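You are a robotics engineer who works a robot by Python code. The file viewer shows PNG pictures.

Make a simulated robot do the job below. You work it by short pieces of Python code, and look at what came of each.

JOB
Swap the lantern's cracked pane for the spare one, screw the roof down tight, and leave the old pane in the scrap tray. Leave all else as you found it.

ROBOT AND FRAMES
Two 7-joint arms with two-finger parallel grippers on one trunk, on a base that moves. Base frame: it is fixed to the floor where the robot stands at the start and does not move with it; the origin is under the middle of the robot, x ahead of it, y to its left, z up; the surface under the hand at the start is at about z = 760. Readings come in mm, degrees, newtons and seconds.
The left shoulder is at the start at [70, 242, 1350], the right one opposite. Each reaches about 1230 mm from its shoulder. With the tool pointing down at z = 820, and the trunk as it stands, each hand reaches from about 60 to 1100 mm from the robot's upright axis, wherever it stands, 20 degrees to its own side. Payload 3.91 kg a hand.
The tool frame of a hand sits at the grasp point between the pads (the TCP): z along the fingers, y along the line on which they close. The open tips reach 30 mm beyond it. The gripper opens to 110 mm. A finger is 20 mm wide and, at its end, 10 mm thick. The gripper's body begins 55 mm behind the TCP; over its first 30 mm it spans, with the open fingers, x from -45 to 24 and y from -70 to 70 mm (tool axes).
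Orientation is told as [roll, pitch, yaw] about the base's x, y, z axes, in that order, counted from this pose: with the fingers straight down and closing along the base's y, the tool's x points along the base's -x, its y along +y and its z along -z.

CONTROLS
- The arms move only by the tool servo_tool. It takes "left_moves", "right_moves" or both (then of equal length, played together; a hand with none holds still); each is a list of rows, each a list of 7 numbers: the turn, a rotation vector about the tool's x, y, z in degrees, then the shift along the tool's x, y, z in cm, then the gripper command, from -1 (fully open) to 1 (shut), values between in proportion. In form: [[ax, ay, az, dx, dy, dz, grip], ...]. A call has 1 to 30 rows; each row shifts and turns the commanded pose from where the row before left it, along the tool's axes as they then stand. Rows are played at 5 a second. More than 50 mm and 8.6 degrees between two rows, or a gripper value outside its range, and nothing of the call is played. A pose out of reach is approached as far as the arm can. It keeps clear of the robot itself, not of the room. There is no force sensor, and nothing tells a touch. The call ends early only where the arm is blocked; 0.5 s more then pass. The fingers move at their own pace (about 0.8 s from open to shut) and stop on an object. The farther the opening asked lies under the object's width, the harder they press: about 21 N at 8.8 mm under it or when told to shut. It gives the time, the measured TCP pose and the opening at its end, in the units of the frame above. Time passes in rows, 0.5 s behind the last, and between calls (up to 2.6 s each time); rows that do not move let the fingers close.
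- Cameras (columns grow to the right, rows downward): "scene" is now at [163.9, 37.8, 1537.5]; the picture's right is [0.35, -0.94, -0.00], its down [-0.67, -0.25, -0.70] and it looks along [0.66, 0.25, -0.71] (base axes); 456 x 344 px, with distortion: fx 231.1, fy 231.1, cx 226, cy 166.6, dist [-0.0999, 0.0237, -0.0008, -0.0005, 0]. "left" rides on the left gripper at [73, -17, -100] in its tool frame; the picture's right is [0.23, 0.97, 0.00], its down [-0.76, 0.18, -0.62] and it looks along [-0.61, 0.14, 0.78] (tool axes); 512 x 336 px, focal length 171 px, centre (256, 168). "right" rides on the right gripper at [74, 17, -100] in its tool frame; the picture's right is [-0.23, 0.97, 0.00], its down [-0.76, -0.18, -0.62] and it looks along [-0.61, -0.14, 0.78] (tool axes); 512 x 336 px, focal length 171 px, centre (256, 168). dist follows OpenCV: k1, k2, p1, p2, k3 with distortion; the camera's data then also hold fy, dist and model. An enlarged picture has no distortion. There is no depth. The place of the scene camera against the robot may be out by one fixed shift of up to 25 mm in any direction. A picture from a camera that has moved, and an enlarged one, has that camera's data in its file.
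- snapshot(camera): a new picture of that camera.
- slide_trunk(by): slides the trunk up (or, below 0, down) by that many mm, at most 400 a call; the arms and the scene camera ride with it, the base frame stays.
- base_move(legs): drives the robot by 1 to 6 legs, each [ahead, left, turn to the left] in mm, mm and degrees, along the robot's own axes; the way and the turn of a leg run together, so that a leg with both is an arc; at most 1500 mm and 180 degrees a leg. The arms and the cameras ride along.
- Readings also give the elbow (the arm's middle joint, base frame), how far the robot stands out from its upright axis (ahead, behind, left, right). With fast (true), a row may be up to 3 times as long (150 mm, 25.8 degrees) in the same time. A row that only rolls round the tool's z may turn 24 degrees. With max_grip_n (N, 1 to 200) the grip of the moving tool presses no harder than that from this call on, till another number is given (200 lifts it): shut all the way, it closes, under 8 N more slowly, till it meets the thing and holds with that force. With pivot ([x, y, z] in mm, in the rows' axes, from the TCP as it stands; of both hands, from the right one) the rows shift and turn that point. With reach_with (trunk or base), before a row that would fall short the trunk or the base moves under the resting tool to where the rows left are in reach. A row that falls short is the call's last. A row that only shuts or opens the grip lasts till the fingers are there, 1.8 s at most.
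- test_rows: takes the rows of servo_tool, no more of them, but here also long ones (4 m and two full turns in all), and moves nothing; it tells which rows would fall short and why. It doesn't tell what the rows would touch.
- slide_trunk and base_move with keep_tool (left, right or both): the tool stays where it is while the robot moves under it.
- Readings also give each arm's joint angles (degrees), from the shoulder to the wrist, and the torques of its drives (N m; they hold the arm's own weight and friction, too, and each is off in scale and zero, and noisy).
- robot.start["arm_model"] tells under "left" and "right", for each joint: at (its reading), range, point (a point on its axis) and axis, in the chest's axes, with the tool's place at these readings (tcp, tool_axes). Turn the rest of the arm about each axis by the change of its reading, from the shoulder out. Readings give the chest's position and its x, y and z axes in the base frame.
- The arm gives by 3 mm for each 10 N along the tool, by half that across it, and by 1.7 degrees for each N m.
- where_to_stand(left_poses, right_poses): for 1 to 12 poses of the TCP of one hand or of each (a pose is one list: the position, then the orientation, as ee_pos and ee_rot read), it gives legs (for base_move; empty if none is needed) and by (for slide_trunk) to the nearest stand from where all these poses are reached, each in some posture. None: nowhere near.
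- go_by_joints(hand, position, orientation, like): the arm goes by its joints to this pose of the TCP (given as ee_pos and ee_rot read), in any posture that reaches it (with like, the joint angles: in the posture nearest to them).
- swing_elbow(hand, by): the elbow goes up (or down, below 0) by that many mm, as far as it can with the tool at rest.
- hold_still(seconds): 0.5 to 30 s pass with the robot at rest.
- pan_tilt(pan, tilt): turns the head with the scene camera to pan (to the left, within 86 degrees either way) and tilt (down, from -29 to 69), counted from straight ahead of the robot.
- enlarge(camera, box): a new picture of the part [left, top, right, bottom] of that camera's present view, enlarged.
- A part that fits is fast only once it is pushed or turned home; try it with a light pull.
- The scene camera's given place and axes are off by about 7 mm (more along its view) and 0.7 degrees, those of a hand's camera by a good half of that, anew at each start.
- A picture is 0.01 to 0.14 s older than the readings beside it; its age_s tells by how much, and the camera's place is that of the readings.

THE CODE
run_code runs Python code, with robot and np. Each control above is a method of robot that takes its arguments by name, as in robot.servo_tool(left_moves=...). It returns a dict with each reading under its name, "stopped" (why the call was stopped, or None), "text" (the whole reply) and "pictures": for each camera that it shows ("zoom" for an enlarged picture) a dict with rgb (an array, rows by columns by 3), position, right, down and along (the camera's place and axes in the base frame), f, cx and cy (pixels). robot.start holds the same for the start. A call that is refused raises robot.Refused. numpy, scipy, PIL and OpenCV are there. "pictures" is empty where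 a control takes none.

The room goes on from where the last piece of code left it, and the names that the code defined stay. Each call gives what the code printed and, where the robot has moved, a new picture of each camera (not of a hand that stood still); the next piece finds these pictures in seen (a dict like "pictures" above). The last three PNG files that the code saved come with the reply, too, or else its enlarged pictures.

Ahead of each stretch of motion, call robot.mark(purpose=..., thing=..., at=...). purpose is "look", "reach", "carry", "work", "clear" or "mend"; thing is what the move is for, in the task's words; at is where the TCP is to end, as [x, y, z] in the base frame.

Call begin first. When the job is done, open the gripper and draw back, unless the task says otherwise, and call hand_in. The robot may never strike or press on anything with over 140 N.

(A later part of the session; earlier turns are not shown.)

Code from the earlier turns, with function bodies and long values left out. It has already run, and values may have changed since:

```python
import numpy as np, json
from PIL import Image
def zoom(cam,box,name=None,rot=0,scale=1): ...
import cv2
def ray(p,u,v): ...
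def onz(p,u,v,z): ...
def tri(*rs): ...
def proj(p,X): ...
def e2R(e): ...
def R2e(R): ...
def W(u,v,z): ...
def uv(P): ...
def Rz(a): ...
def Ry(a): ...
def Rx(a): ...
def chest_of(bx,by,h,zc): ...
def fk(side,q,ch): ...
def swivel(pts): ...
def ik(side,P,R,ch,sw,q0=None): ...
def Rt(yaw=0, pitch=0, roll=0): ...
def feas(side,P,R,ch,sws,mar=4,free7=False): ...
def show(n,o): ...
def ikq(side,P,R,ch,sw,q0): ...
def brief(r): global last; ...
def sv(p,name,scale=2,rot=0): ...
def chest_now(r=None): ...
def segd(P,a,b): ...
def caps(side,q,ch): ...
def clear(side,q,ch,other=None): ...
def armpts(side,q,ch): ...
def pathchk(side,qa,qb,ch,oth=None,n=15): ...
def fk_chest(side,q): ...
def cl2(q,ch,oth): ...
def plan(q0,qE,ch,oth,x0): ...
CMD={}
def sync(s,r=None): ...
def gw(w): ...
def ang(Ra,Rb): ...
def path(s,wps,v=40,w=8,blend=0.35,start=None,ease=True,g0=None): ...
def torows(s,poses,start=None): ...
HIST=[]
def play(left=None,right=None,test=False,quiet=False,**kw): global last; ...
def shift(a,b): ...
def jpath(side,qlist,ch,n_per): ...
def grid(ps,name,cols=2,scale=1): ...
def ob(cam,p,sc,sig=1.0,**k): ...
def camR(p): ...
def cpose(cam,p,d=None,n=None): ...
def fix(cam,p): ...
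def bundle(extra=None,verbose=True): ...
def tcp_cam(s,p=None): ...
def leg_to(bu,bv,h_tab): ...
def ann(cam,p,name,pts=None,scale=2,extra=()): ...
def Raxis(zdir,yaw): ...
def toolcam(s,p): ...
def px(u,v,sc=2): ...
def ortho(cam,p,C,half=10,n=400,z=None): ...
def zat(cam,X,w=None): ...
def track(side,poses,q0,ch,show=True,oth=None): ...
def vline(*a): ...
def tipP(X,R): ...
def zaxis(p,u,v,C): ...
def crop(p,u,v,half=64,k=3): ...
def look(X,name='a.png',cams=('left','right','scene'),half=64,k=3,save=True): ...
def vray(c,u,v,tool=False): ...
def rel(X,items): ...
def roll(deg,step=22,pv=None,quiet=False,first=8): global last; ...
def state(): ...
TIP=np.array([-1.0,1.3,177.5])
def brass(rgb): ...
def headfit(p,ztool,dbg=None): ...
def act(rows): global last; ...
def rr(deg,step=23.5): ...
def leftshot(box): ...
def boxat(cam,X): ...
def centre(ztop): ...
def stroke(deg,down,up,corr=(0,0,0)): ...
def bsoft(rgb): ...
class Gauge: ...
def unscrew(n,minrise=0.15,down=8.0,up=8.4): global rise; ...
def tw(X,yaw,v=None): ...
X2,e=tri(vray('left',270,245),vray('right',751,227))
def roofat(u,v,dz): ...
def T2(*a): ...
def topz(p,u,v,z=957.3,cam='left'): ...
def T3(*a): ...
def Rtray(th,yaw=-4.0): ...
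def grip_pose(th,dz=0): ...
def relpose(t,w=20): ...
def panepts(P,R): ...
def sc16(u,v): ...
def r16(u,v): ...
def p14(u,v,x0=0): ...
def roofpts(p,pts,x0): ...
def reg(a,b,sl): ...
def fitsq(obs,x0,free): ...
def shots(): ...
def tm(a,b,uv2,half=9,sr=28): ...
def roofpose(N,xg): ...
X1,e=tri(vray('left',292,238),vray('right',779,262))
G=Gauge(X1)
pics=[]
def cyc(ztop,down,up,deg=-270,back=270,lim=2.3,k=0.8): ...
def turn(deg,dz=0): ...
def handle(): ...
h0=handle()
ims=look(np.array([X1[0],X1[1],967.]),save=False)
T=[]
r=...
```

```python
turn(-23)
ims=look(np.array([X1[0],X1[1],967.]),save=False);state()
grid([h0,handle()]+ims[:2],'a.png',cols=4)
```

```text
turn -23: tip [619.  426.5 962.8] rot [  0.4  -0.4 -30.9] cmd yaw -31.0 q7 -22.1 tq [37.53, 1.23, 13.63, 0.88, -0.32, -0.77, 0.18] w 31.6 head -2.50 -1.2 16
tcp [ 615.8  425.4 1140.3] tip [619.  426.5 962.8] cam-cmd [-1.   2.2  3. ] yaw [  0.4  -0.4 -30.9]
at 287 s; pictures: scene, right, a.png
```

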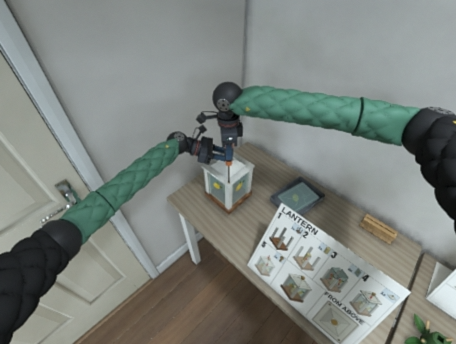

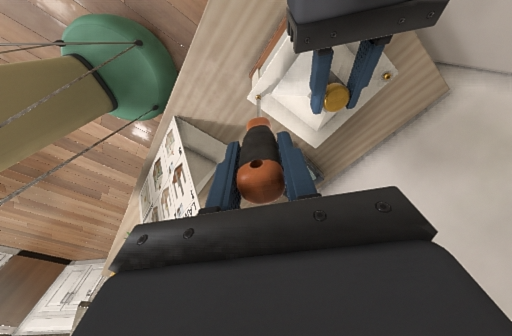

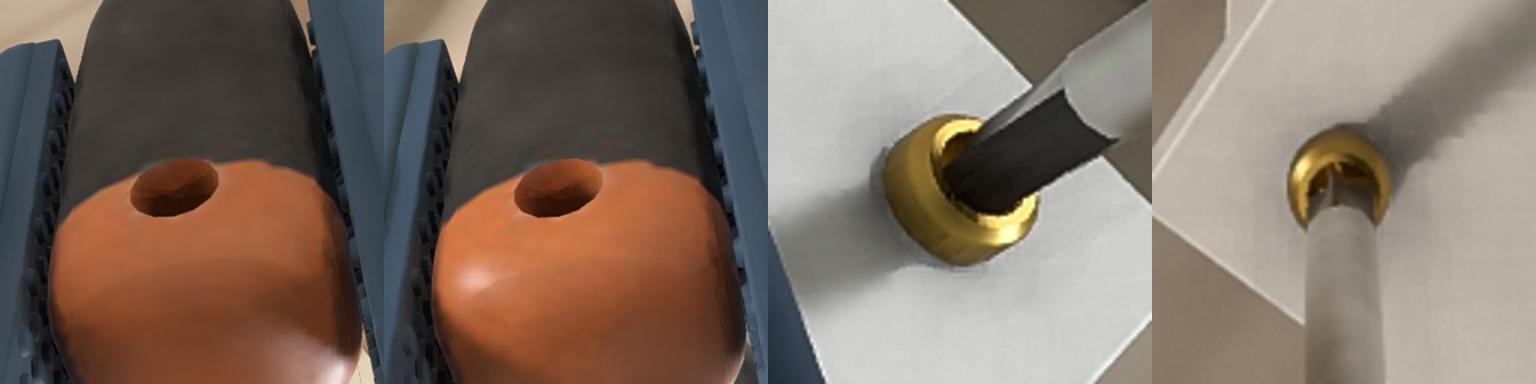

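```python
turn(-55)
ims=look(np.array([X1[0],X1[1],967.]),save=False);state()
grid([h0,handle()]+ims[:2],'a.png',cols=4)
```

```text
turn -55: tip [620.2 426.3 964.1] rot [  0.6  -0.1 -85.5] cmd yaw -86.0 q7 31.8 tq [39.16, 4.28, 14.49, 1.3, -0.17, -0.68, 0.62] w 31.6 head -2.50 -1.2 17
tcp [ 617.   427.2 1141.6] tip [620.2 426.3 964.1] cam-cmd [0.  2.5 4.3] yaw [  0.6  -0.1 -85.5]
at 288 s; pictures: scene, right, a.png
```

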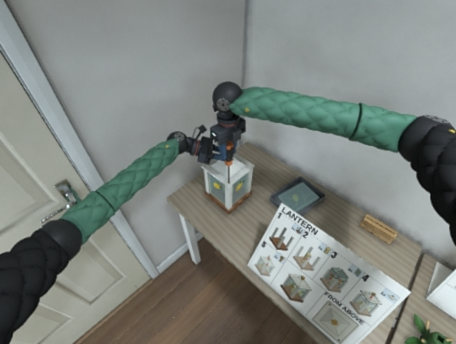

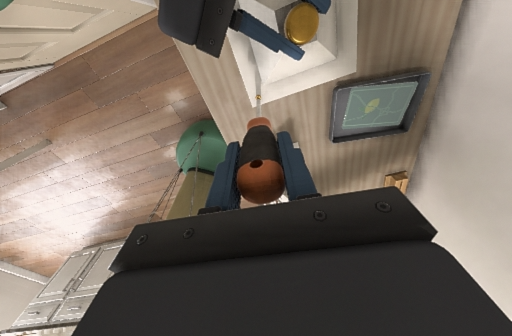

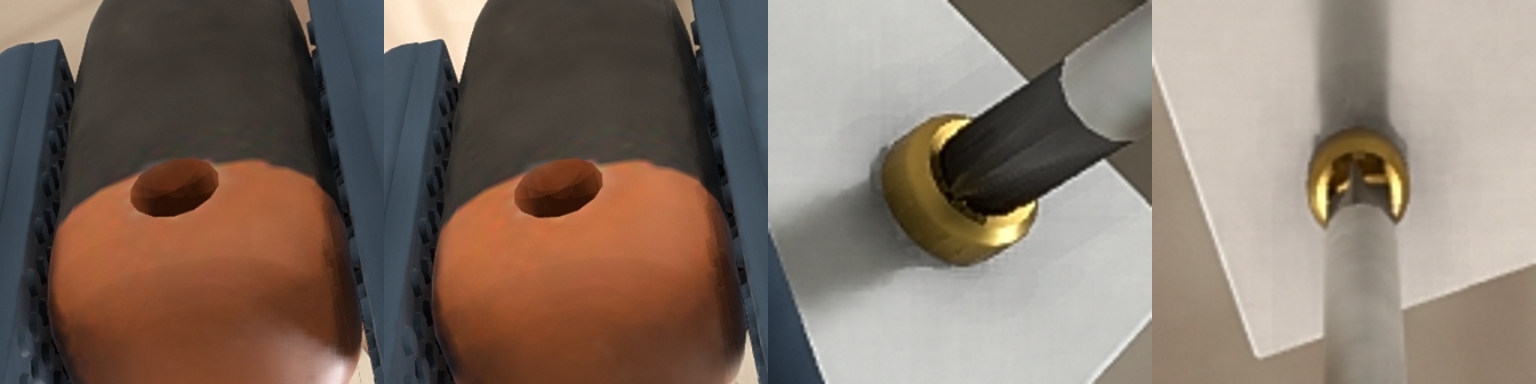

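```python
def tqs(n=3):
    T=[]
    for i in range(n):
        r=robot.hold_still(seconds=0.5);T.append(r['right_joint torques'][6])
    print('tq7',T,'mean %.2f'%np.mean(T),r['right_ee_rot'],r['right_width']);return np.mean(T)
tqs(3)
```

```text
tq7 [0.58, 0.53, 0.48] mean 0.53 [0.4, 0.2, -85.6] 31.6
at 289 s; pictures: scene
```

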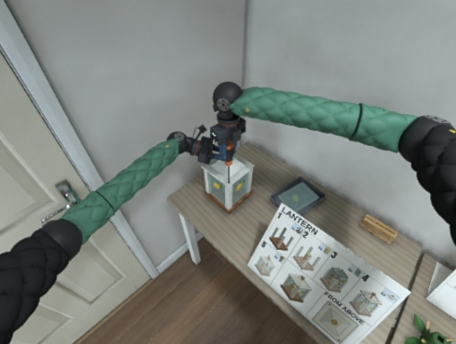

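```python
a0=look(np.array([X1[0],X1[1],967.]),save=False,half=48,k=4)
turn(-10)
ims=look(np.array([X1[0],X1[1],967.]),save=False,half=48,k=4);state()
grid([h0]+a0[:2]+[handle()]+ims[:2],'a.png',cols=3)
```

```text
turn -10: tip [619.8 426.5 963.8] rot [  0.6  -0.2 -95. ] cmd yaw -96.0 q7 41.1 tq [39.32, 3.67, 14.03, 2.85, -0.59, -0.53, 0.61] w 31.6 head -2.50 -1.0 18
tcp [ 616.9  428.4 1141.3] tip [619.8 426.5 963.8] cam-cmd [-0.3  3.4  4. ] yaw [  0.6  -0.2 -95. ]
at 290 s; pictures: scene, right, a.png
```

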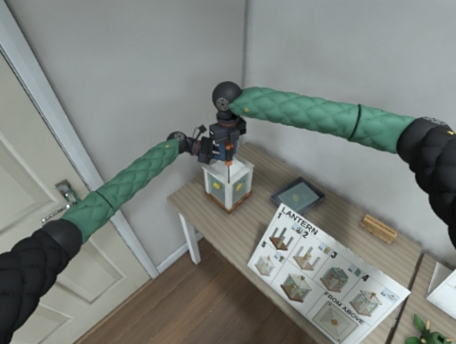

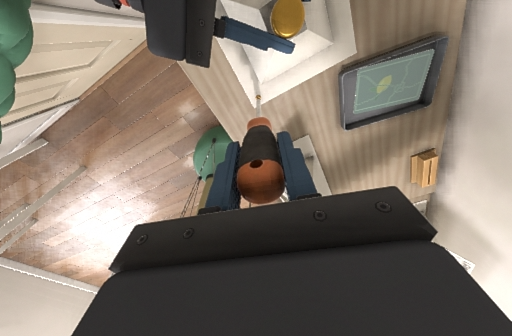

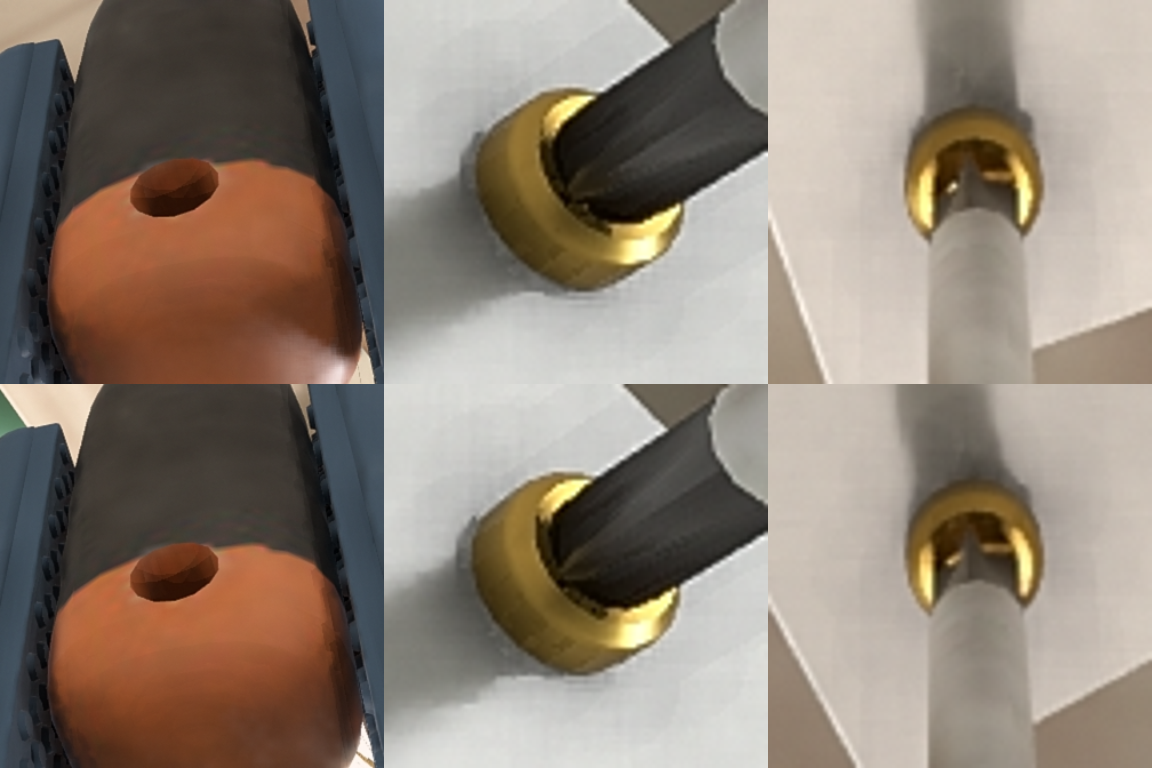

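```python
for cm,h in HIST:
    if 'right_ee_rot' in h and 'right' in cm and h.get('time',0)<150 and h['right_width']<35:
        y=R2e(cm['right'][1])[2];d=(h['right_ee_rot'][2]-y+180)%360-180
        print(h['time'],'cmdz %.1f'%cm['right'][0][2],'yaw %.1f lag %.1f'%(y,d),'tq7',h['right_joint torques'][6],'w',h['right_width'])
print()
for cm,h in HIST[-25:]:
        y=R2e(cm['right'][1])[2];d=(h['right_ee_rot'][2]-y+180)%360-180
        print(h['time'],'cmdz %.1f'%cm['right'][0][2],'yaw %.1f lag %.1f'%(y,d),'tq7',h['right_joint torques'][6],'w',h['right_width'])
```

```text
47.4 cmdz 1158.9 yaw 20.0 lag 0.2 tq7 0.11 w 31.6
50.0 cmdz 1158.9 yaw 20.0 lag 0.2 tq7 0.14 w 31.6
56.4 cmdz 1154.5 yaw -169.0 lag 0.2 tq7 0.09 w 31.6
57.9 cmdz 1147.9 yaw -169.0 lag 0.2 tq7 0.1 w 31.6
58.4 cmdz 1147.9 yaw -169.0 lag 0.2 tq7 0.16 w 31.6
59.5 cmdz 1140.4 yaw -169.0 lag 0.2 tq7 0.11 w 31.6
60.2 cmdz 1139.6 yaw -169.0 lag 0.2 tq7 0.12 w 31.6
61.6 cmdz 1139.6 yaw -109.0 lag 0.0 tq7 0.32 w 31.6
63.9 cmdz 1139.6 yaw 81.0 lag 0.3 tq7 0.3 w 31.6
67.6 cmdz 1148.1 yaw 171.0 lag 0.2 tq7 0.22 w 31.6
71.5 cmdz 1140.1 yaw 81.0 lag 0.4 tq7 0.27 w 31.6
72.3 cmdz 1148.6 yaw 81.0 lag 0.2 tq7 0.3 w 31.6
75.4 cmdz 1148.6 yaw 171.0 lag -0.0 tq7 0.05 w 31.6
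79.1 cmdz 1140.6 yaw 81.0 lag 0.3 tq7 0.21 w 31.6
79.8 cmdz 1149.1 yaw 81.0 lag 0.0 tq7 0.28 w 31.6
82.9 cmdz 1149.1 yaw 171.0 lag -0.1 tq7 0.08 w 31.6
86.5 cmdz 1141.1 yaw 81.0 lag 0.2 tq7 0.22 w 31.6
87.4 cmdz 1149.6 yaw 81.0 lag -0.2 tq7 0.15 w 31.6
90.4 cmdz 1149.6 yaw 171.0 lag 0.2 tq7 0.25 w 31.6
94.1 cmdz 1141.6 yaw 81.0 lag -0.1 tq7 0.19 w 31.6
95.4 cmdz 1150.1 yaw 81.0 lag 0.0 tq7 0.31 w 31.6
99.2 cmdz 1150.1 yaw 171.0 lag 0.2 tq7 0.19 w 31.6
102.9 cmdz 1142.1 yaw 81.0 lag -0.1 tq7 0.22 w 31.6
103.5 cmdz 1150.6 yaw 81.0 lag -0.2 tq7 0.1 w 31.6
106.5 cmdz 1150.6 yaw 171.0 lag 0.1 tq7 0.13 w 31.6
110.2 cmdz 1142.6 yaw 81.0 lag -0.2 tq7 0.28 w 31.6
110.8 cmdz 1151.0 yaw 81.0 lag -0.2 tq7 0.24 w 31.6
114.5 cmdz 1243.5 yaw -44.0 lag 0.1 tq7 0.33 w 31.6
117.9 cmdz 1153.3 yaw -169.0 lag 0.3 tq7 0.12 w 31.6
119.2 cmdz 1142.9 yaw -169.0 lag -0.2 tq7 0.04 w 31.6
122.7 cmdz 1140.5 yaw 63.0 lag 0.1 tq7 0.25 w 31.6
123.5 cmdz 1149.2 yaw 63.0 lag -0.0 tq7 0.23 w 31.6
126.8 cmdz 1149.2 yaw 153.0 lag 0.1 tq7 0.16 w 31.6
130.5 cmdz 1140.9 yaw 63.0 lag 0.2 tq7 0.41 w 31.6
131.4 cmdz 1149.6 yaw 63.0 lag -0.0 tq7 0.2 w 31.6
134.5 cmdz 1149.6 yaw 153.0 lag -0.1 tq7 0.24 w 31.6
138.1 cmdz 1141.3 yaw 63.0 lag 0.1 tq7 0.26 w 31.6
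138.8 cmdz 1150.0 yaw 63.0 lag -0.2 tq7 0.19 w 31.6
142.0 cmdz 1150.0 yaw 153.0 lag -0.1 tq7 0.08 w 31.6
145.5 cmdz 1141.7 yaw 63.0 lag 0.1 tq7 0.13 w 31.6
146.3 cmdz 1150.4 yaw 63.0 lag -0.2 tq7 0.28 w 31.6
149.3 cmdz 1150.4 yaw 153.0 lag -0.0 tq7 0.19 w 31.6

239.1 cmdz 1300.1 yaw 19.5 lag 0.0 tq7 0.14 w 31.6
242.6 cmdz 1157.0 yaw 80.0 lag 0.0 tq7 0.15 w 31.6
243.3 cmdz 1149.4 yaw 80.0 lag 0.0 tq7 0.18 w 31.6
243.8 cmdz 1148.4 yaw 80.0 lag 0.0 tq7 0.3 w 31.6
247.4 cmdz 1140.0 yaw 172.0 lag 0.0 tq7 0.24 w 31.6
248.4 cmdz 1148.0 yaw 172.0 lag 0.0 tq7 0.16 w 31.6
251.8 cmdz 1150.0 yaw 82.0 lag 0.0 tq7 0.09 w 31.6
252.7 cmdz 1146.5 yaw 82.0 lag 0.0 tq7 0.15 w 31.6
256.2 cmdz 1139.6 yaw 172.0 lag 0.4 tq7 -0.06 w 31.6
256.9 cmdz 1149.1 yaw 172.0 lag 0.3 tq7 0.28 w 31.6
260.1 cmdz 1149.1 yaw 82.0 lag 0.0 tq7 0.19 w 31.6
264.0 cmdz 1139.1 yaw 172.0 lag 0.0 tq7 0.17 w 31.6
264.8 cmdz 1148.4 yaw 172.0 lag 0.0 tq7 0.23 w 31.6
268.0 cmdz 1148.4 yaw 82.0 lag 0.0 tq7 0.21 w 31.6
271.5 cmdz 1138.6 yaw 172.0 lag 0.1 tq7 0.17 w 31.6
272.3 cmdz 1147.9 yaw 172.0 lag 0.1 tq7 0.22 w 31.6
275.3 cmdz 1147.9 yaw 82.0 lag 0.2 tq7 0.23 w 31.6
278.4 cmdz 1138.0 yaw -98.0 lag 0.0 tq7 0.02 w 31.6
279.8 cmdz 1138.0 yaw 172.0 lag 0.1 tq7 0.13 w 31.6
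280.7 cmdz 1147.2 yaw 172.0 lag 0.0 tq7 0.22 w 31.6
284.0 cmdz 1147.2 yaw 82.0 lag -0.1 tq7 0.1 w 31.6
285.9 cmdz 1137.3 yaw -8.0 lag 0.1 tq7 0.44 w 31.6
286.6 cmdz 1137.3 yaw -31.0 lag 0.2 tq7 0.18 w 31.6
287.8 cmdz 1137.3 yaw -86.0 lag 0.6 tq7 0.62 w 31.6
289.9 cmdz 1137.3 yaw -96.0 lag 1.1 tq7 0.61 w 31.6
at 290 s; pictures: none, as the robot has not moved
```

```python
a0=look(np.array([X1[0],X1[1],967.]),save=False,half=48,k=4)
turn(-10);print(last['right_ee_rot'])
ims=look(np.array([X1[0],X1[1],967.]),save=False,half=48,k=4);state()
grid([h0]+a0[:2]+[handle()]+ims[:2],'a.png',cols=3)
```

```text
turn -10: tip [618.8 426.3 963.9] rot [   0.8   -0.1 -105.3] cmd yaw -106.0 q7 51.2 tq [38.59, 4.81, 14.9, 2.9, -0.35, -0.75, 0.72] w 31.6 head -2.53 -1.0 17
[0.8, 0.1, -105.1]
tcp [ 615.5  428.5 1141.4] tip [618.8 426.3 963.9] cam-cmd [-1.9  3.3  4. ] yaw [   0.8   -0.1 -105.3]
at 291 s; pictures: scene, right, a.png
```

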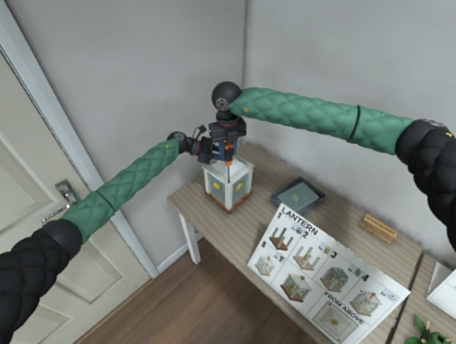

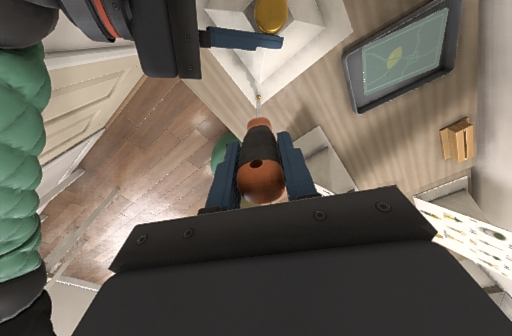

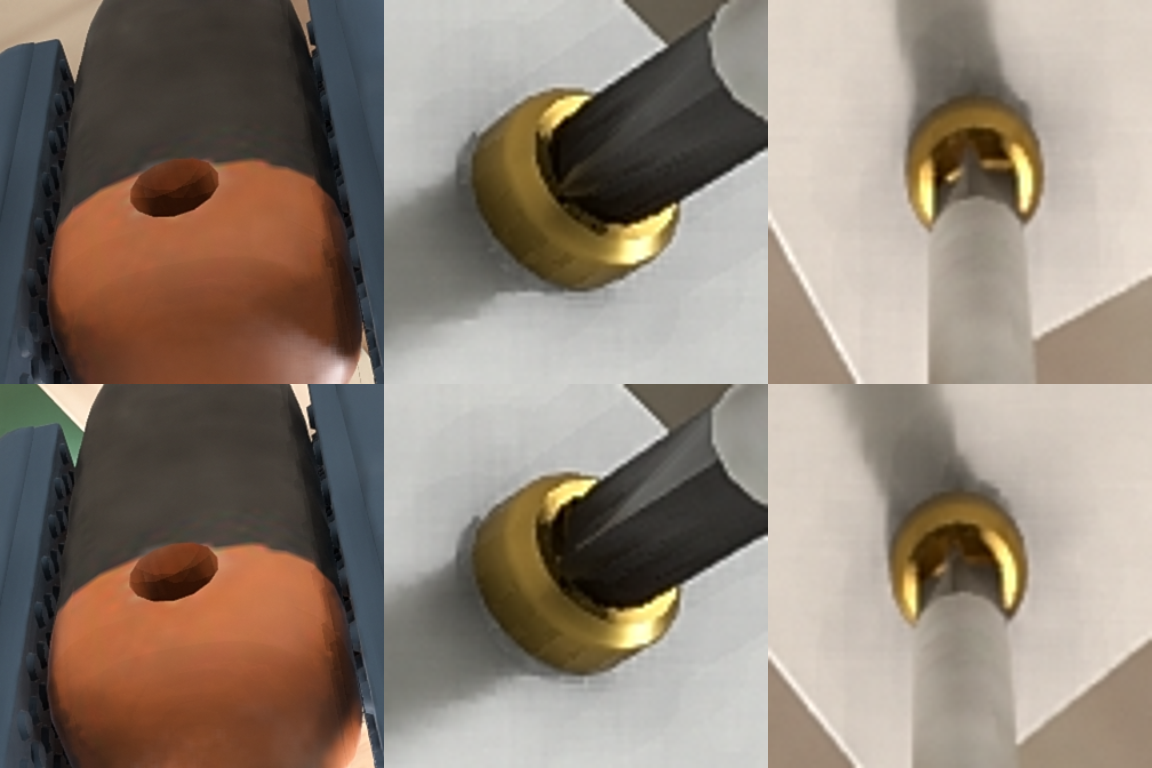

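```python
print([p.shape for p in pics[-5:]])
def big(im,f=2,g=1.0):
    im=np.array(im).astype(float)/255;im=(np.clip(im,0,1)**g*255).astype(np.uint8)
    return cv2.resize(im,None,fx=f,fy=f,interpolation=cv2.INTER_CUBIC)
A=[big(np.array(a0[1])[70:270,100:300],3,0.7),big(np.array(ims[1])[85:285,92:292],3,0.7),big(np.array(a0[0])[80:310,75:305],600/230,0.7),big(np.array(ims[0])[80:310,75:305],600/230,0.7)]
grid([cv2.resize(a,(600,600)) for a in A],'a.png',cols=2)
```

```text
[(384, 384, 3), (384, 384, 3), (384, 384, 3), (384, 384, 3), (384, 384, 3)]
at 291 s; pictures: a.png
```

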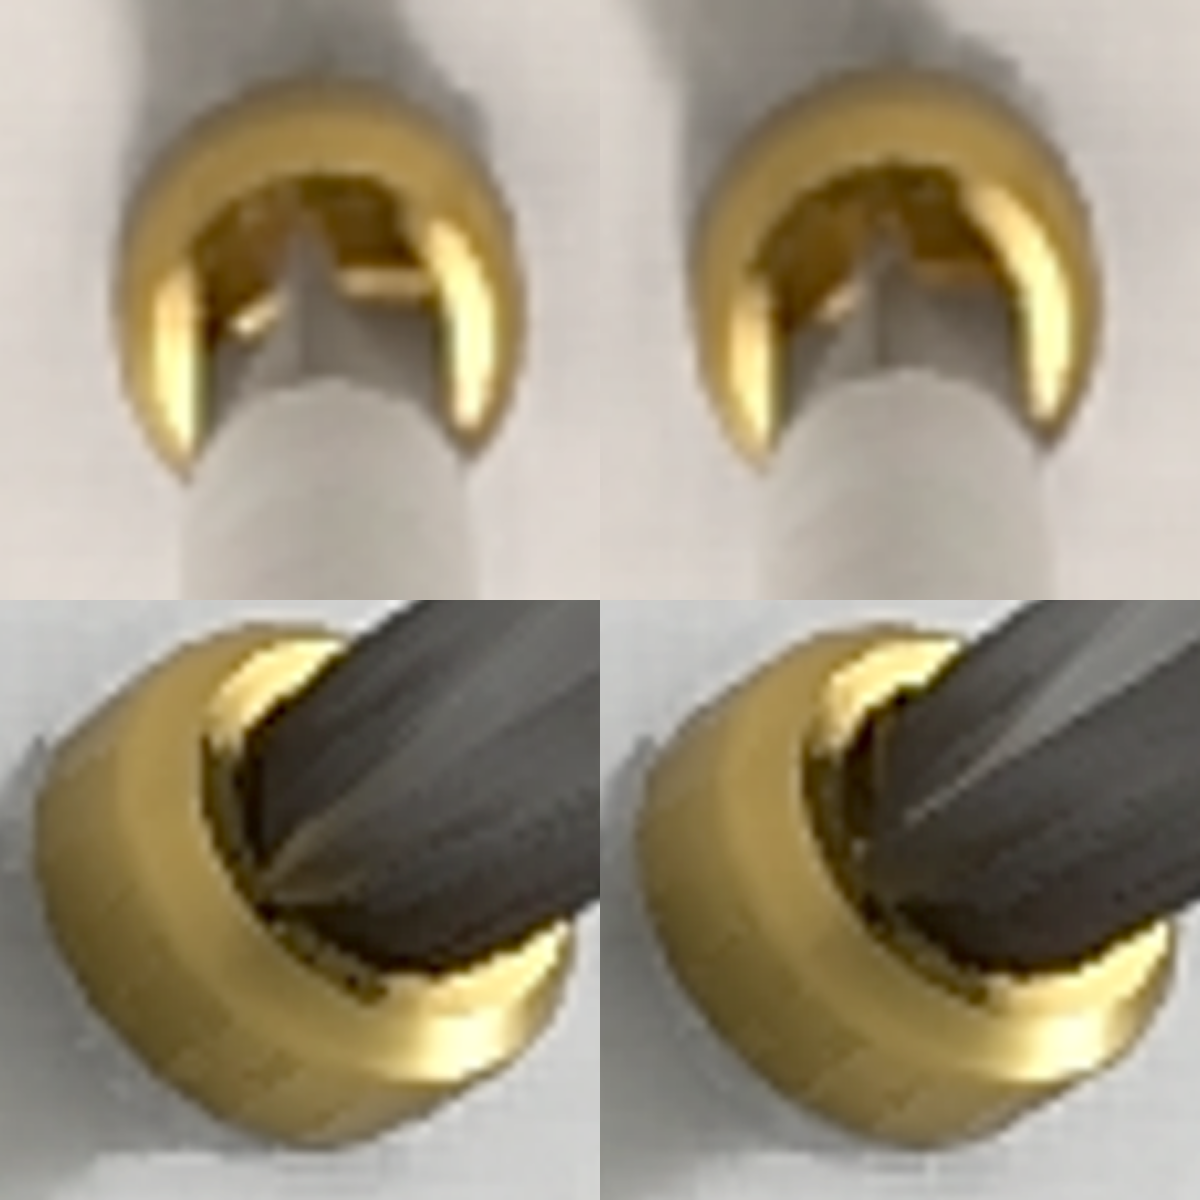

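```python
def enh(im):
    a=np.array(im).astype(np.float32);g=a[...,0]*.5+a[...,1]*.5
    hp=cv2.GaussianBlur(g,(0,0),1.2)-cv2.GaussianBlur(g,(0,0),6)
    o=np.clip(128+hp*14,0,255).astype(np.uint8);return np.stack([o]*3,-1)
L=[]
for p in pics[-5:]:
    M=brass(p).astype(np.uint8);ys,xs=np.nonzero(M);x0,y1=xs.min(),ys.max()
    q=np.array(p)[y1-170:y1+10,x0-10:x0+170]
    L.append((cv2.resize(q,(400,400),interpolation=cv2.INTER_CUBIC),cv2.resize(enh(q),(400,400),interpolation=cv2.INTER_CUBIC)))
grid([l[0] for l in L[1:]]+[l[1] for l in L[1:]],'a.png',cols=4)
```

```text
at 291 s; pictures: a.png
```

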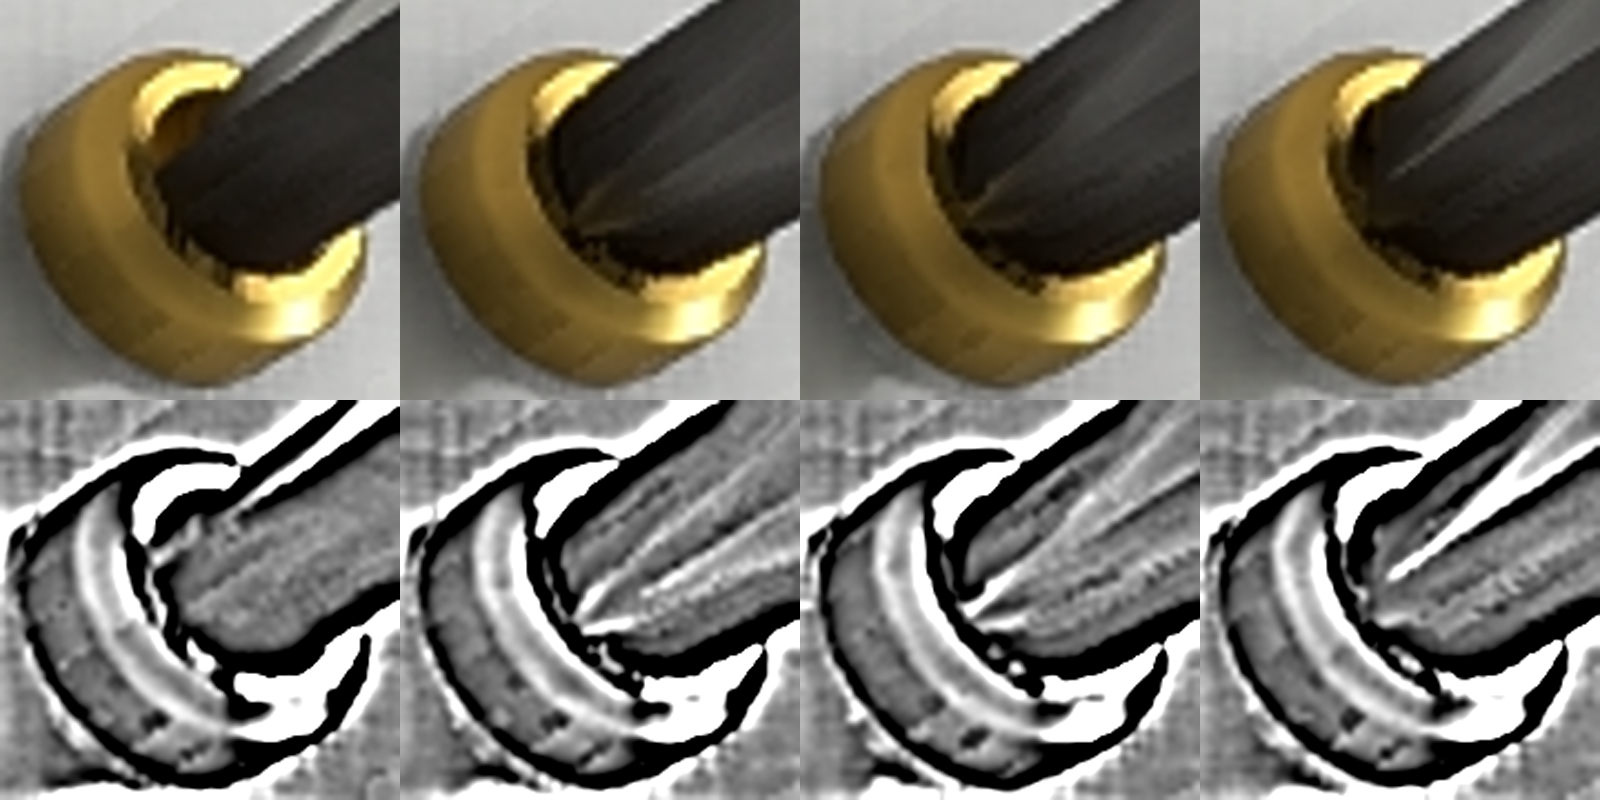

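```python
import glob,os
fs=sorted(glob.glob('*_zoom.png'),key=lambda f:int(f.split('_')[0]))
print(os.getcwd(),len(fs),fs[-5:])
print(os.listdir('.')[:20])
```

```text
/workdir/runs/start0 0 []
['e.keep', 'now.json', '.link', '.new', 'a.png', '.mark', 'c.png', 'd.keep', '.shown', 'printed.txt', 'pics', 'b.png', 'f.keep']
at 291 s; pictures: none, as the robot has not moved
```

```python
fs=sorted(glob.glob('pics/*_zoom.png'),key=lambda f:int(os.path.basename(f).split('_')[0]))
print(len(fs),fs[-5:])
if fs:
    T=[np.array(Image.open(f).convert('RGB').resize((192,126))) for f in fs[-48:]]
    for t,f in zip(T,fs[-48:]): cv2.putText(t,os.path.basename(f).split('_')[0],(3,14),0,0.5,(255,0,0),1)
    grid(T,'a.png',cols=8)
```

```text
336 ['pics/750_zoom.png', 'pics/752_zoom.png', 'pics/754_zoom.png', 'pics/756_zoom.png', 'pics/757_zoom.png']
at 291 s; pictures: a.png
```

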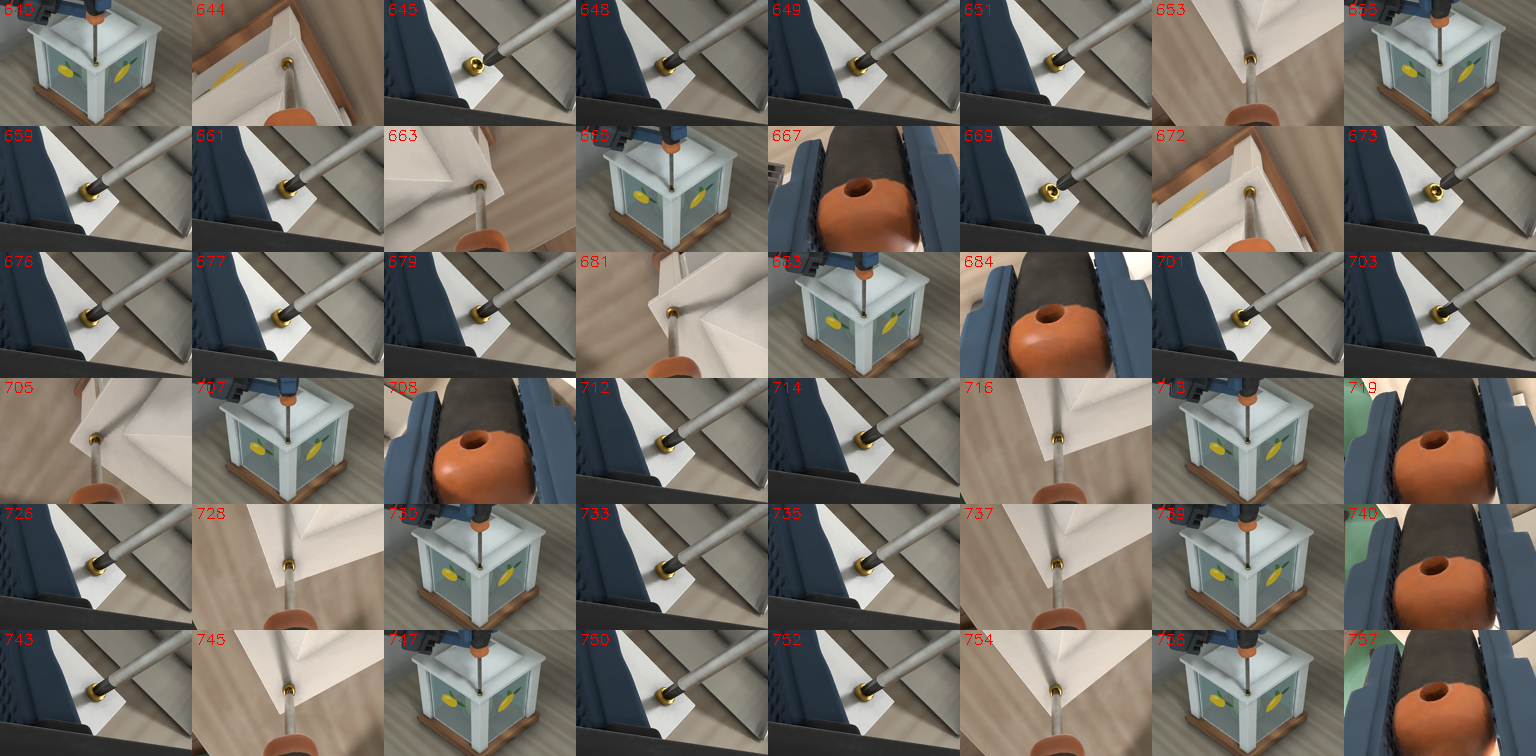

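```python
T=[]
for n,lab in [(653,'-98 free'),(681,'-8'),(705,'-31'),(728,'-86'),(745,'-96'),(754,'-106')]:
    im=np.array(Image.open('pics/%d_zoom.png'%n).convert('RGB'));M=brass(im).astype(np.uint8);M[:120]=0;M[200:]=0;M[:,:200]=0;M[:,300:]=0
    ys,xs=np.nonzero(M);cx=int((xs.min()+xs.max())/2);y0=ys.min()
    t=big(im[y0-4:y0+40,cx-22:cx+22],11,0.65);cv2.putText(t,lab,(5,22),0,0.8,(255,0,0),2);T.append(t)
grid(T,'a.png',cols=3)
```

```text
at 291 s; pictures: a.png
```

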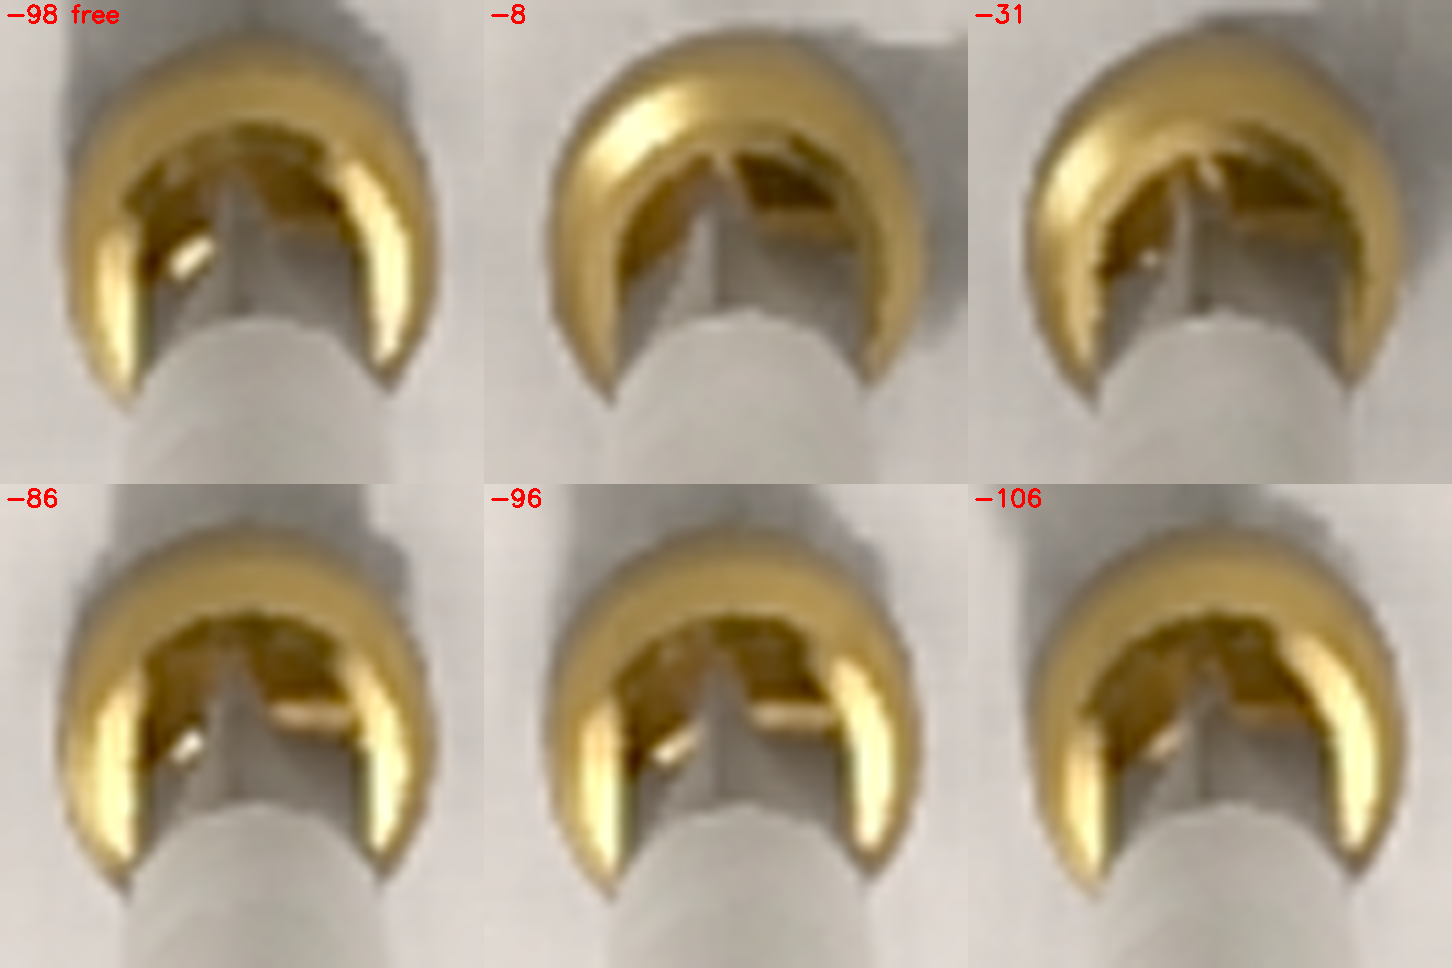

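```python
def rec(lab=''):
    p=zat('right',CMD['right'][0]+CMD['right'][1]@TIP);im=p['rgb'];M=brass(im).astype(np.uint8);M[:120]=0;M[200:]=0;M[:,:200]=0;M[:,300:]=0
    ys,xs=np.nonzero(M);cx=int((xs.min()+xs.max())/2);y0=ys.min()
    t=cv2.resize(big(im[y0-4:y0+40,cx-22:cx+22],9,0.65),(384,384));cv2.putText(t,lab,(5,22),0,0.8,(255,0,0),2);return t
r0=rec('before')
turn(-20);print(last['right_ee_rot'])
grid([h0,handle(),r0,rec('now')],'a.png',cols=4)
```

```text
turn -20: tip [620.2 426.7 963.9] rot [   0.2    0.2 -125.3] cmd yaw -126.0 q7 70.7 tq [39.5, 2.9, 14.2, 2.63, -0.25, -0.47, 0.62] w 31.6 head -2.56 -1.0 16
[0.2, 0.2, -125.2]
at 291 s; pictures: scene, right, a.png
```

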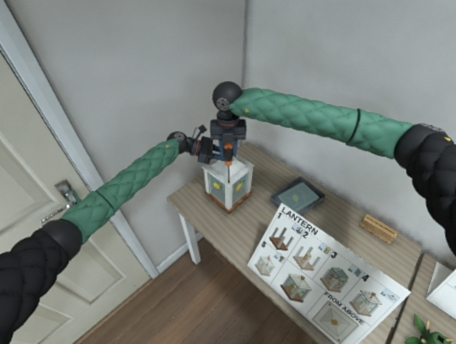

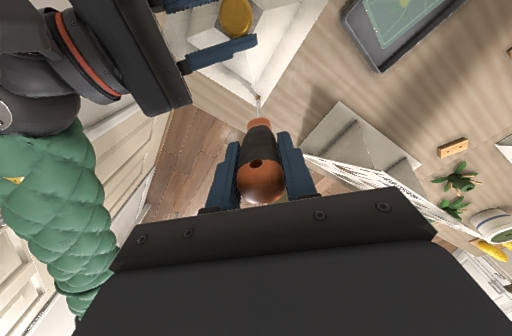

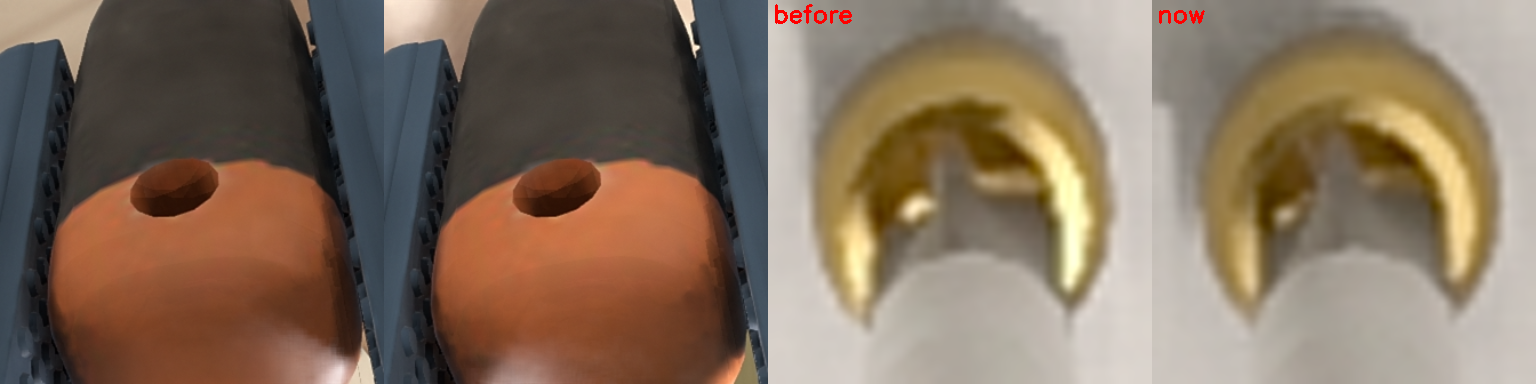

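```python
def hole():
    a=handle();g=a.astype(int);M=((g[...,0]<150)&(g[...,0]>g[...,2]+20)).astype(np.uint8);M[:150]=0;M[235:]=0;M[:,:70]=0;M[:,300:]=0
    M=cv2.morphologyEx(M,cv2.MORPH_OPEN,np.ones((9,9)));k,lab,st,cen=cv2.connectedComponentsWithStats(M)
    if k<2: return np.array([np.nan,np.nan]),a
    i=1+np.argmax(st[1:,4]);return cen[i],a
H0,_=hole();print(H0)
def snug(n,step=-20):
    out=[]
    for i in range(n):
        t=turn(step);lag=(last['right_ee_rot'][2]-R2e(CMD['right'][1])[2]+180)%360-180
        Hh,a=hole();print('   lag %.1f'%lag,'hole',Hh-H0);out+=[a,rec('%.0f'%R2e(CMD['right'][1])[2])]
        if t>0.95 or lag>1.4 or not abs(Hh[0]-H0[0])<8: print('stop');break
    grid(out[0::2]+out[1::2],'a.png',cols=len(out)//2)
snug(2)
```

```text
[172.4 186.4]
 turn -20: tip [619.4 425.5 963. ] rot [   0.1    0.2 -144.9] cmd yaw -146.0 q7 89.8 tq [38.02, 3.27, 14.77, 1.18, -0.68, -0.54, 0.96] w 31.7 head -2.56 -0.8 17
   lag 1.2 hole [-1.8  1.1]
stop
at 292 s; pictures: scene, right, a.png
```

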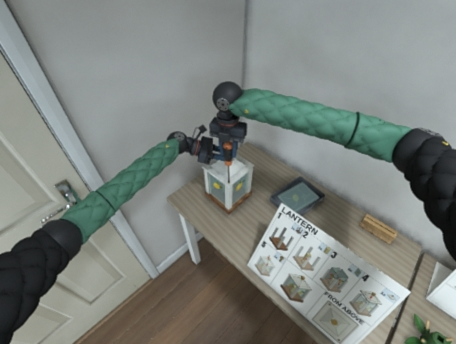

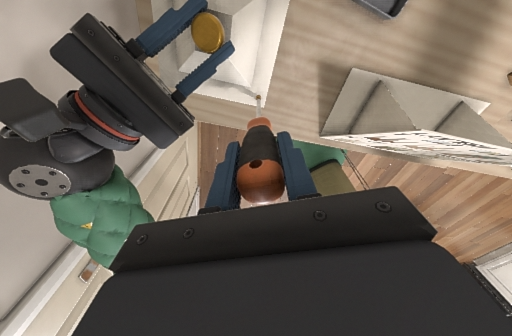

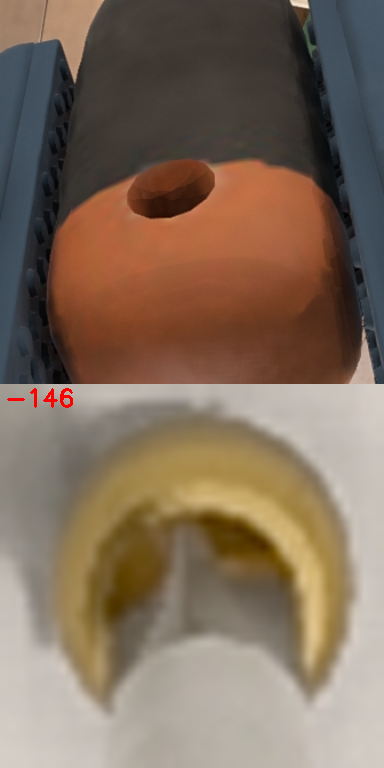

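```python
r0=rec('before')
t=turn(-23);lag=(last['right_ee_rot'][2]-R2e(CMD['right'][1])[2]+180)%360-180
Hh,a=hole();print('   lag %.1f'%lag,'hole',Hh-H0)
grid([h0,a,r0,rec('now')],'a.png',cols=4)
```

```text
turn -23: tip [619.  425.3 963.2] rot [   0.4    0.3 -168.1] cmd yaw -169.0 q7 112.3 tq [37.36, 3.48, 15.39, 2.89, -0.51, -0.77, 0.66] w 32.1 head -2.69 -0.5 17
   lag 1.2 hole [-10.8   2.9]
at 293 s; pictures: scene, right, a.png
```

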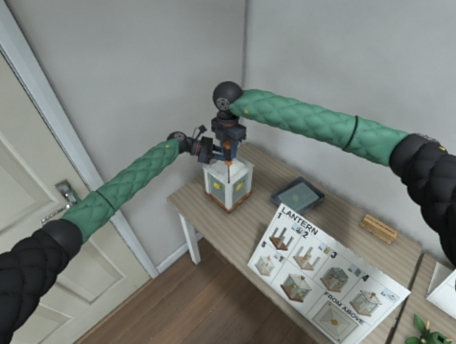

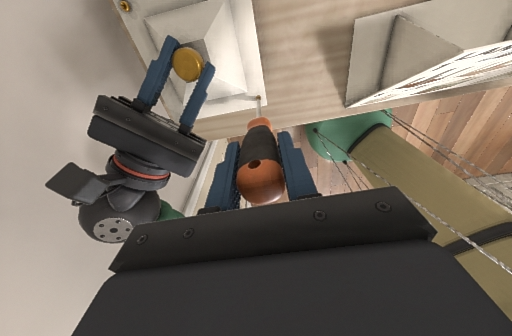

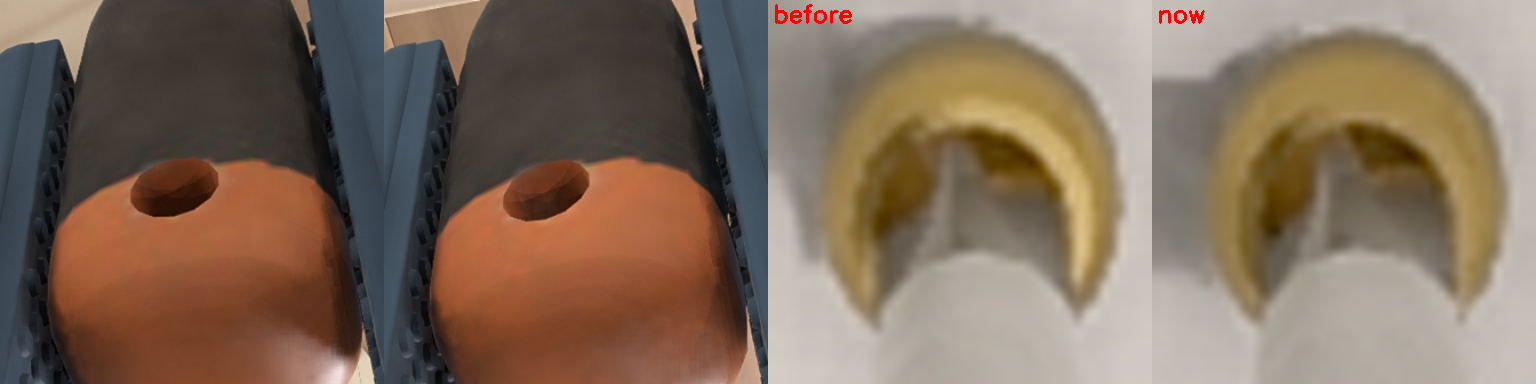

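```python
r0=rec('before')
t=turn(-10);lag=(last['right_ee_rot'][2]-R2e(CMD['right'][1])[2]+180)%360-180
Hh,a=hole();print('   lag %.1f'%lag,'hole',Hh-H0)
grid([h0,a,r0,rec('now')],'a.png',cols=4)
```

```text
turn -10: tip [619.1 425.6 964.1] rot [   0.4    0.3 -177.5] cmd yaw -179.0 q7 121.6 tq [38.6, 5.08, 14.27, 3.69, -0.33, -0.6, 0.77] w 32.7 head -2.63 -0.5 19
   lag 1.5 hole [-12.6   3.3]
at 293 s; pictures: scene, right, a.png
```

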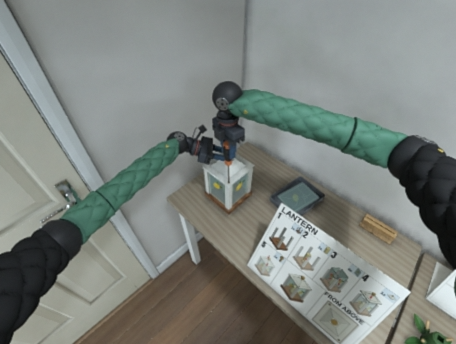

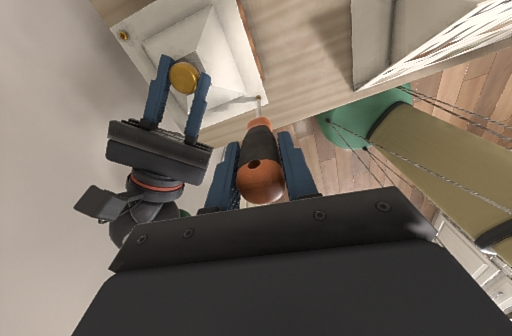

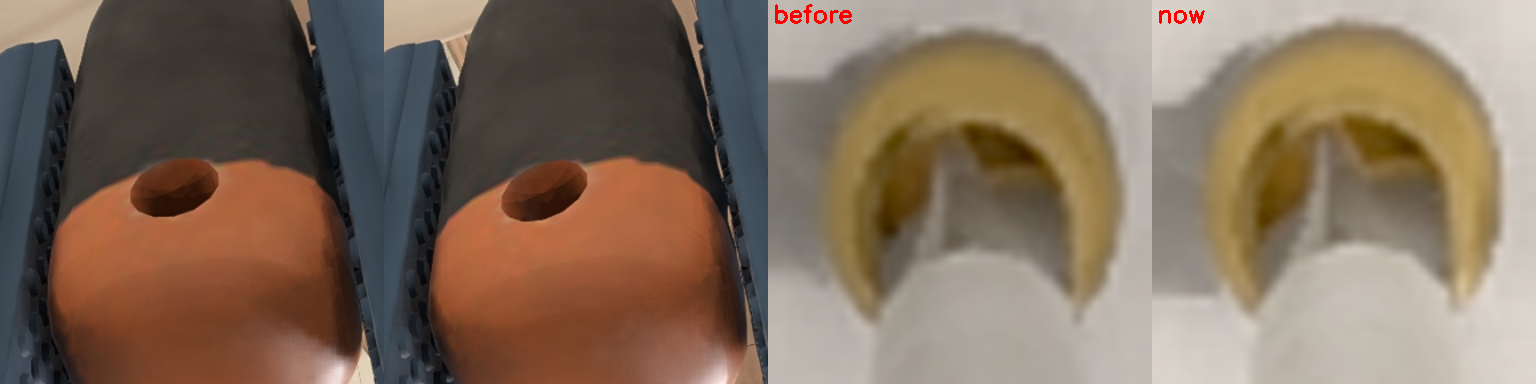

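```python
def rect(cam,p,X,half=9,n=512):
    q=fix(cam,p);g=np.linspace(-half,half,n)
    # image: right = +x(base), up = +y(base)
    XX=np.stack([X[0]+g[None,:]+0*g[:,None],X[1]-g[:,None]+0*g[None,:],np.full((n,n),X[2])],-1)
    m=proj(q,XX.reshape(-1,3)).reshape(n,n,2).astype(np.float32)-.5
    return cv2.remap(p['rgb'],m[...,0],m[...,1],cv2.INTER_CUBIC)
XF=np.array([X2[0],X2[1],969.5]);print(XF)
T=[]
for cam in ['right','left','scene']:
    p=zat(cam,XF);T.append(big(rect(cam,p,XF),1,0.7))
grid(T,'a.png',cols=3)
```

```text
[726.7 581.5 969.5]
at 293 s; pictures: a.png
```

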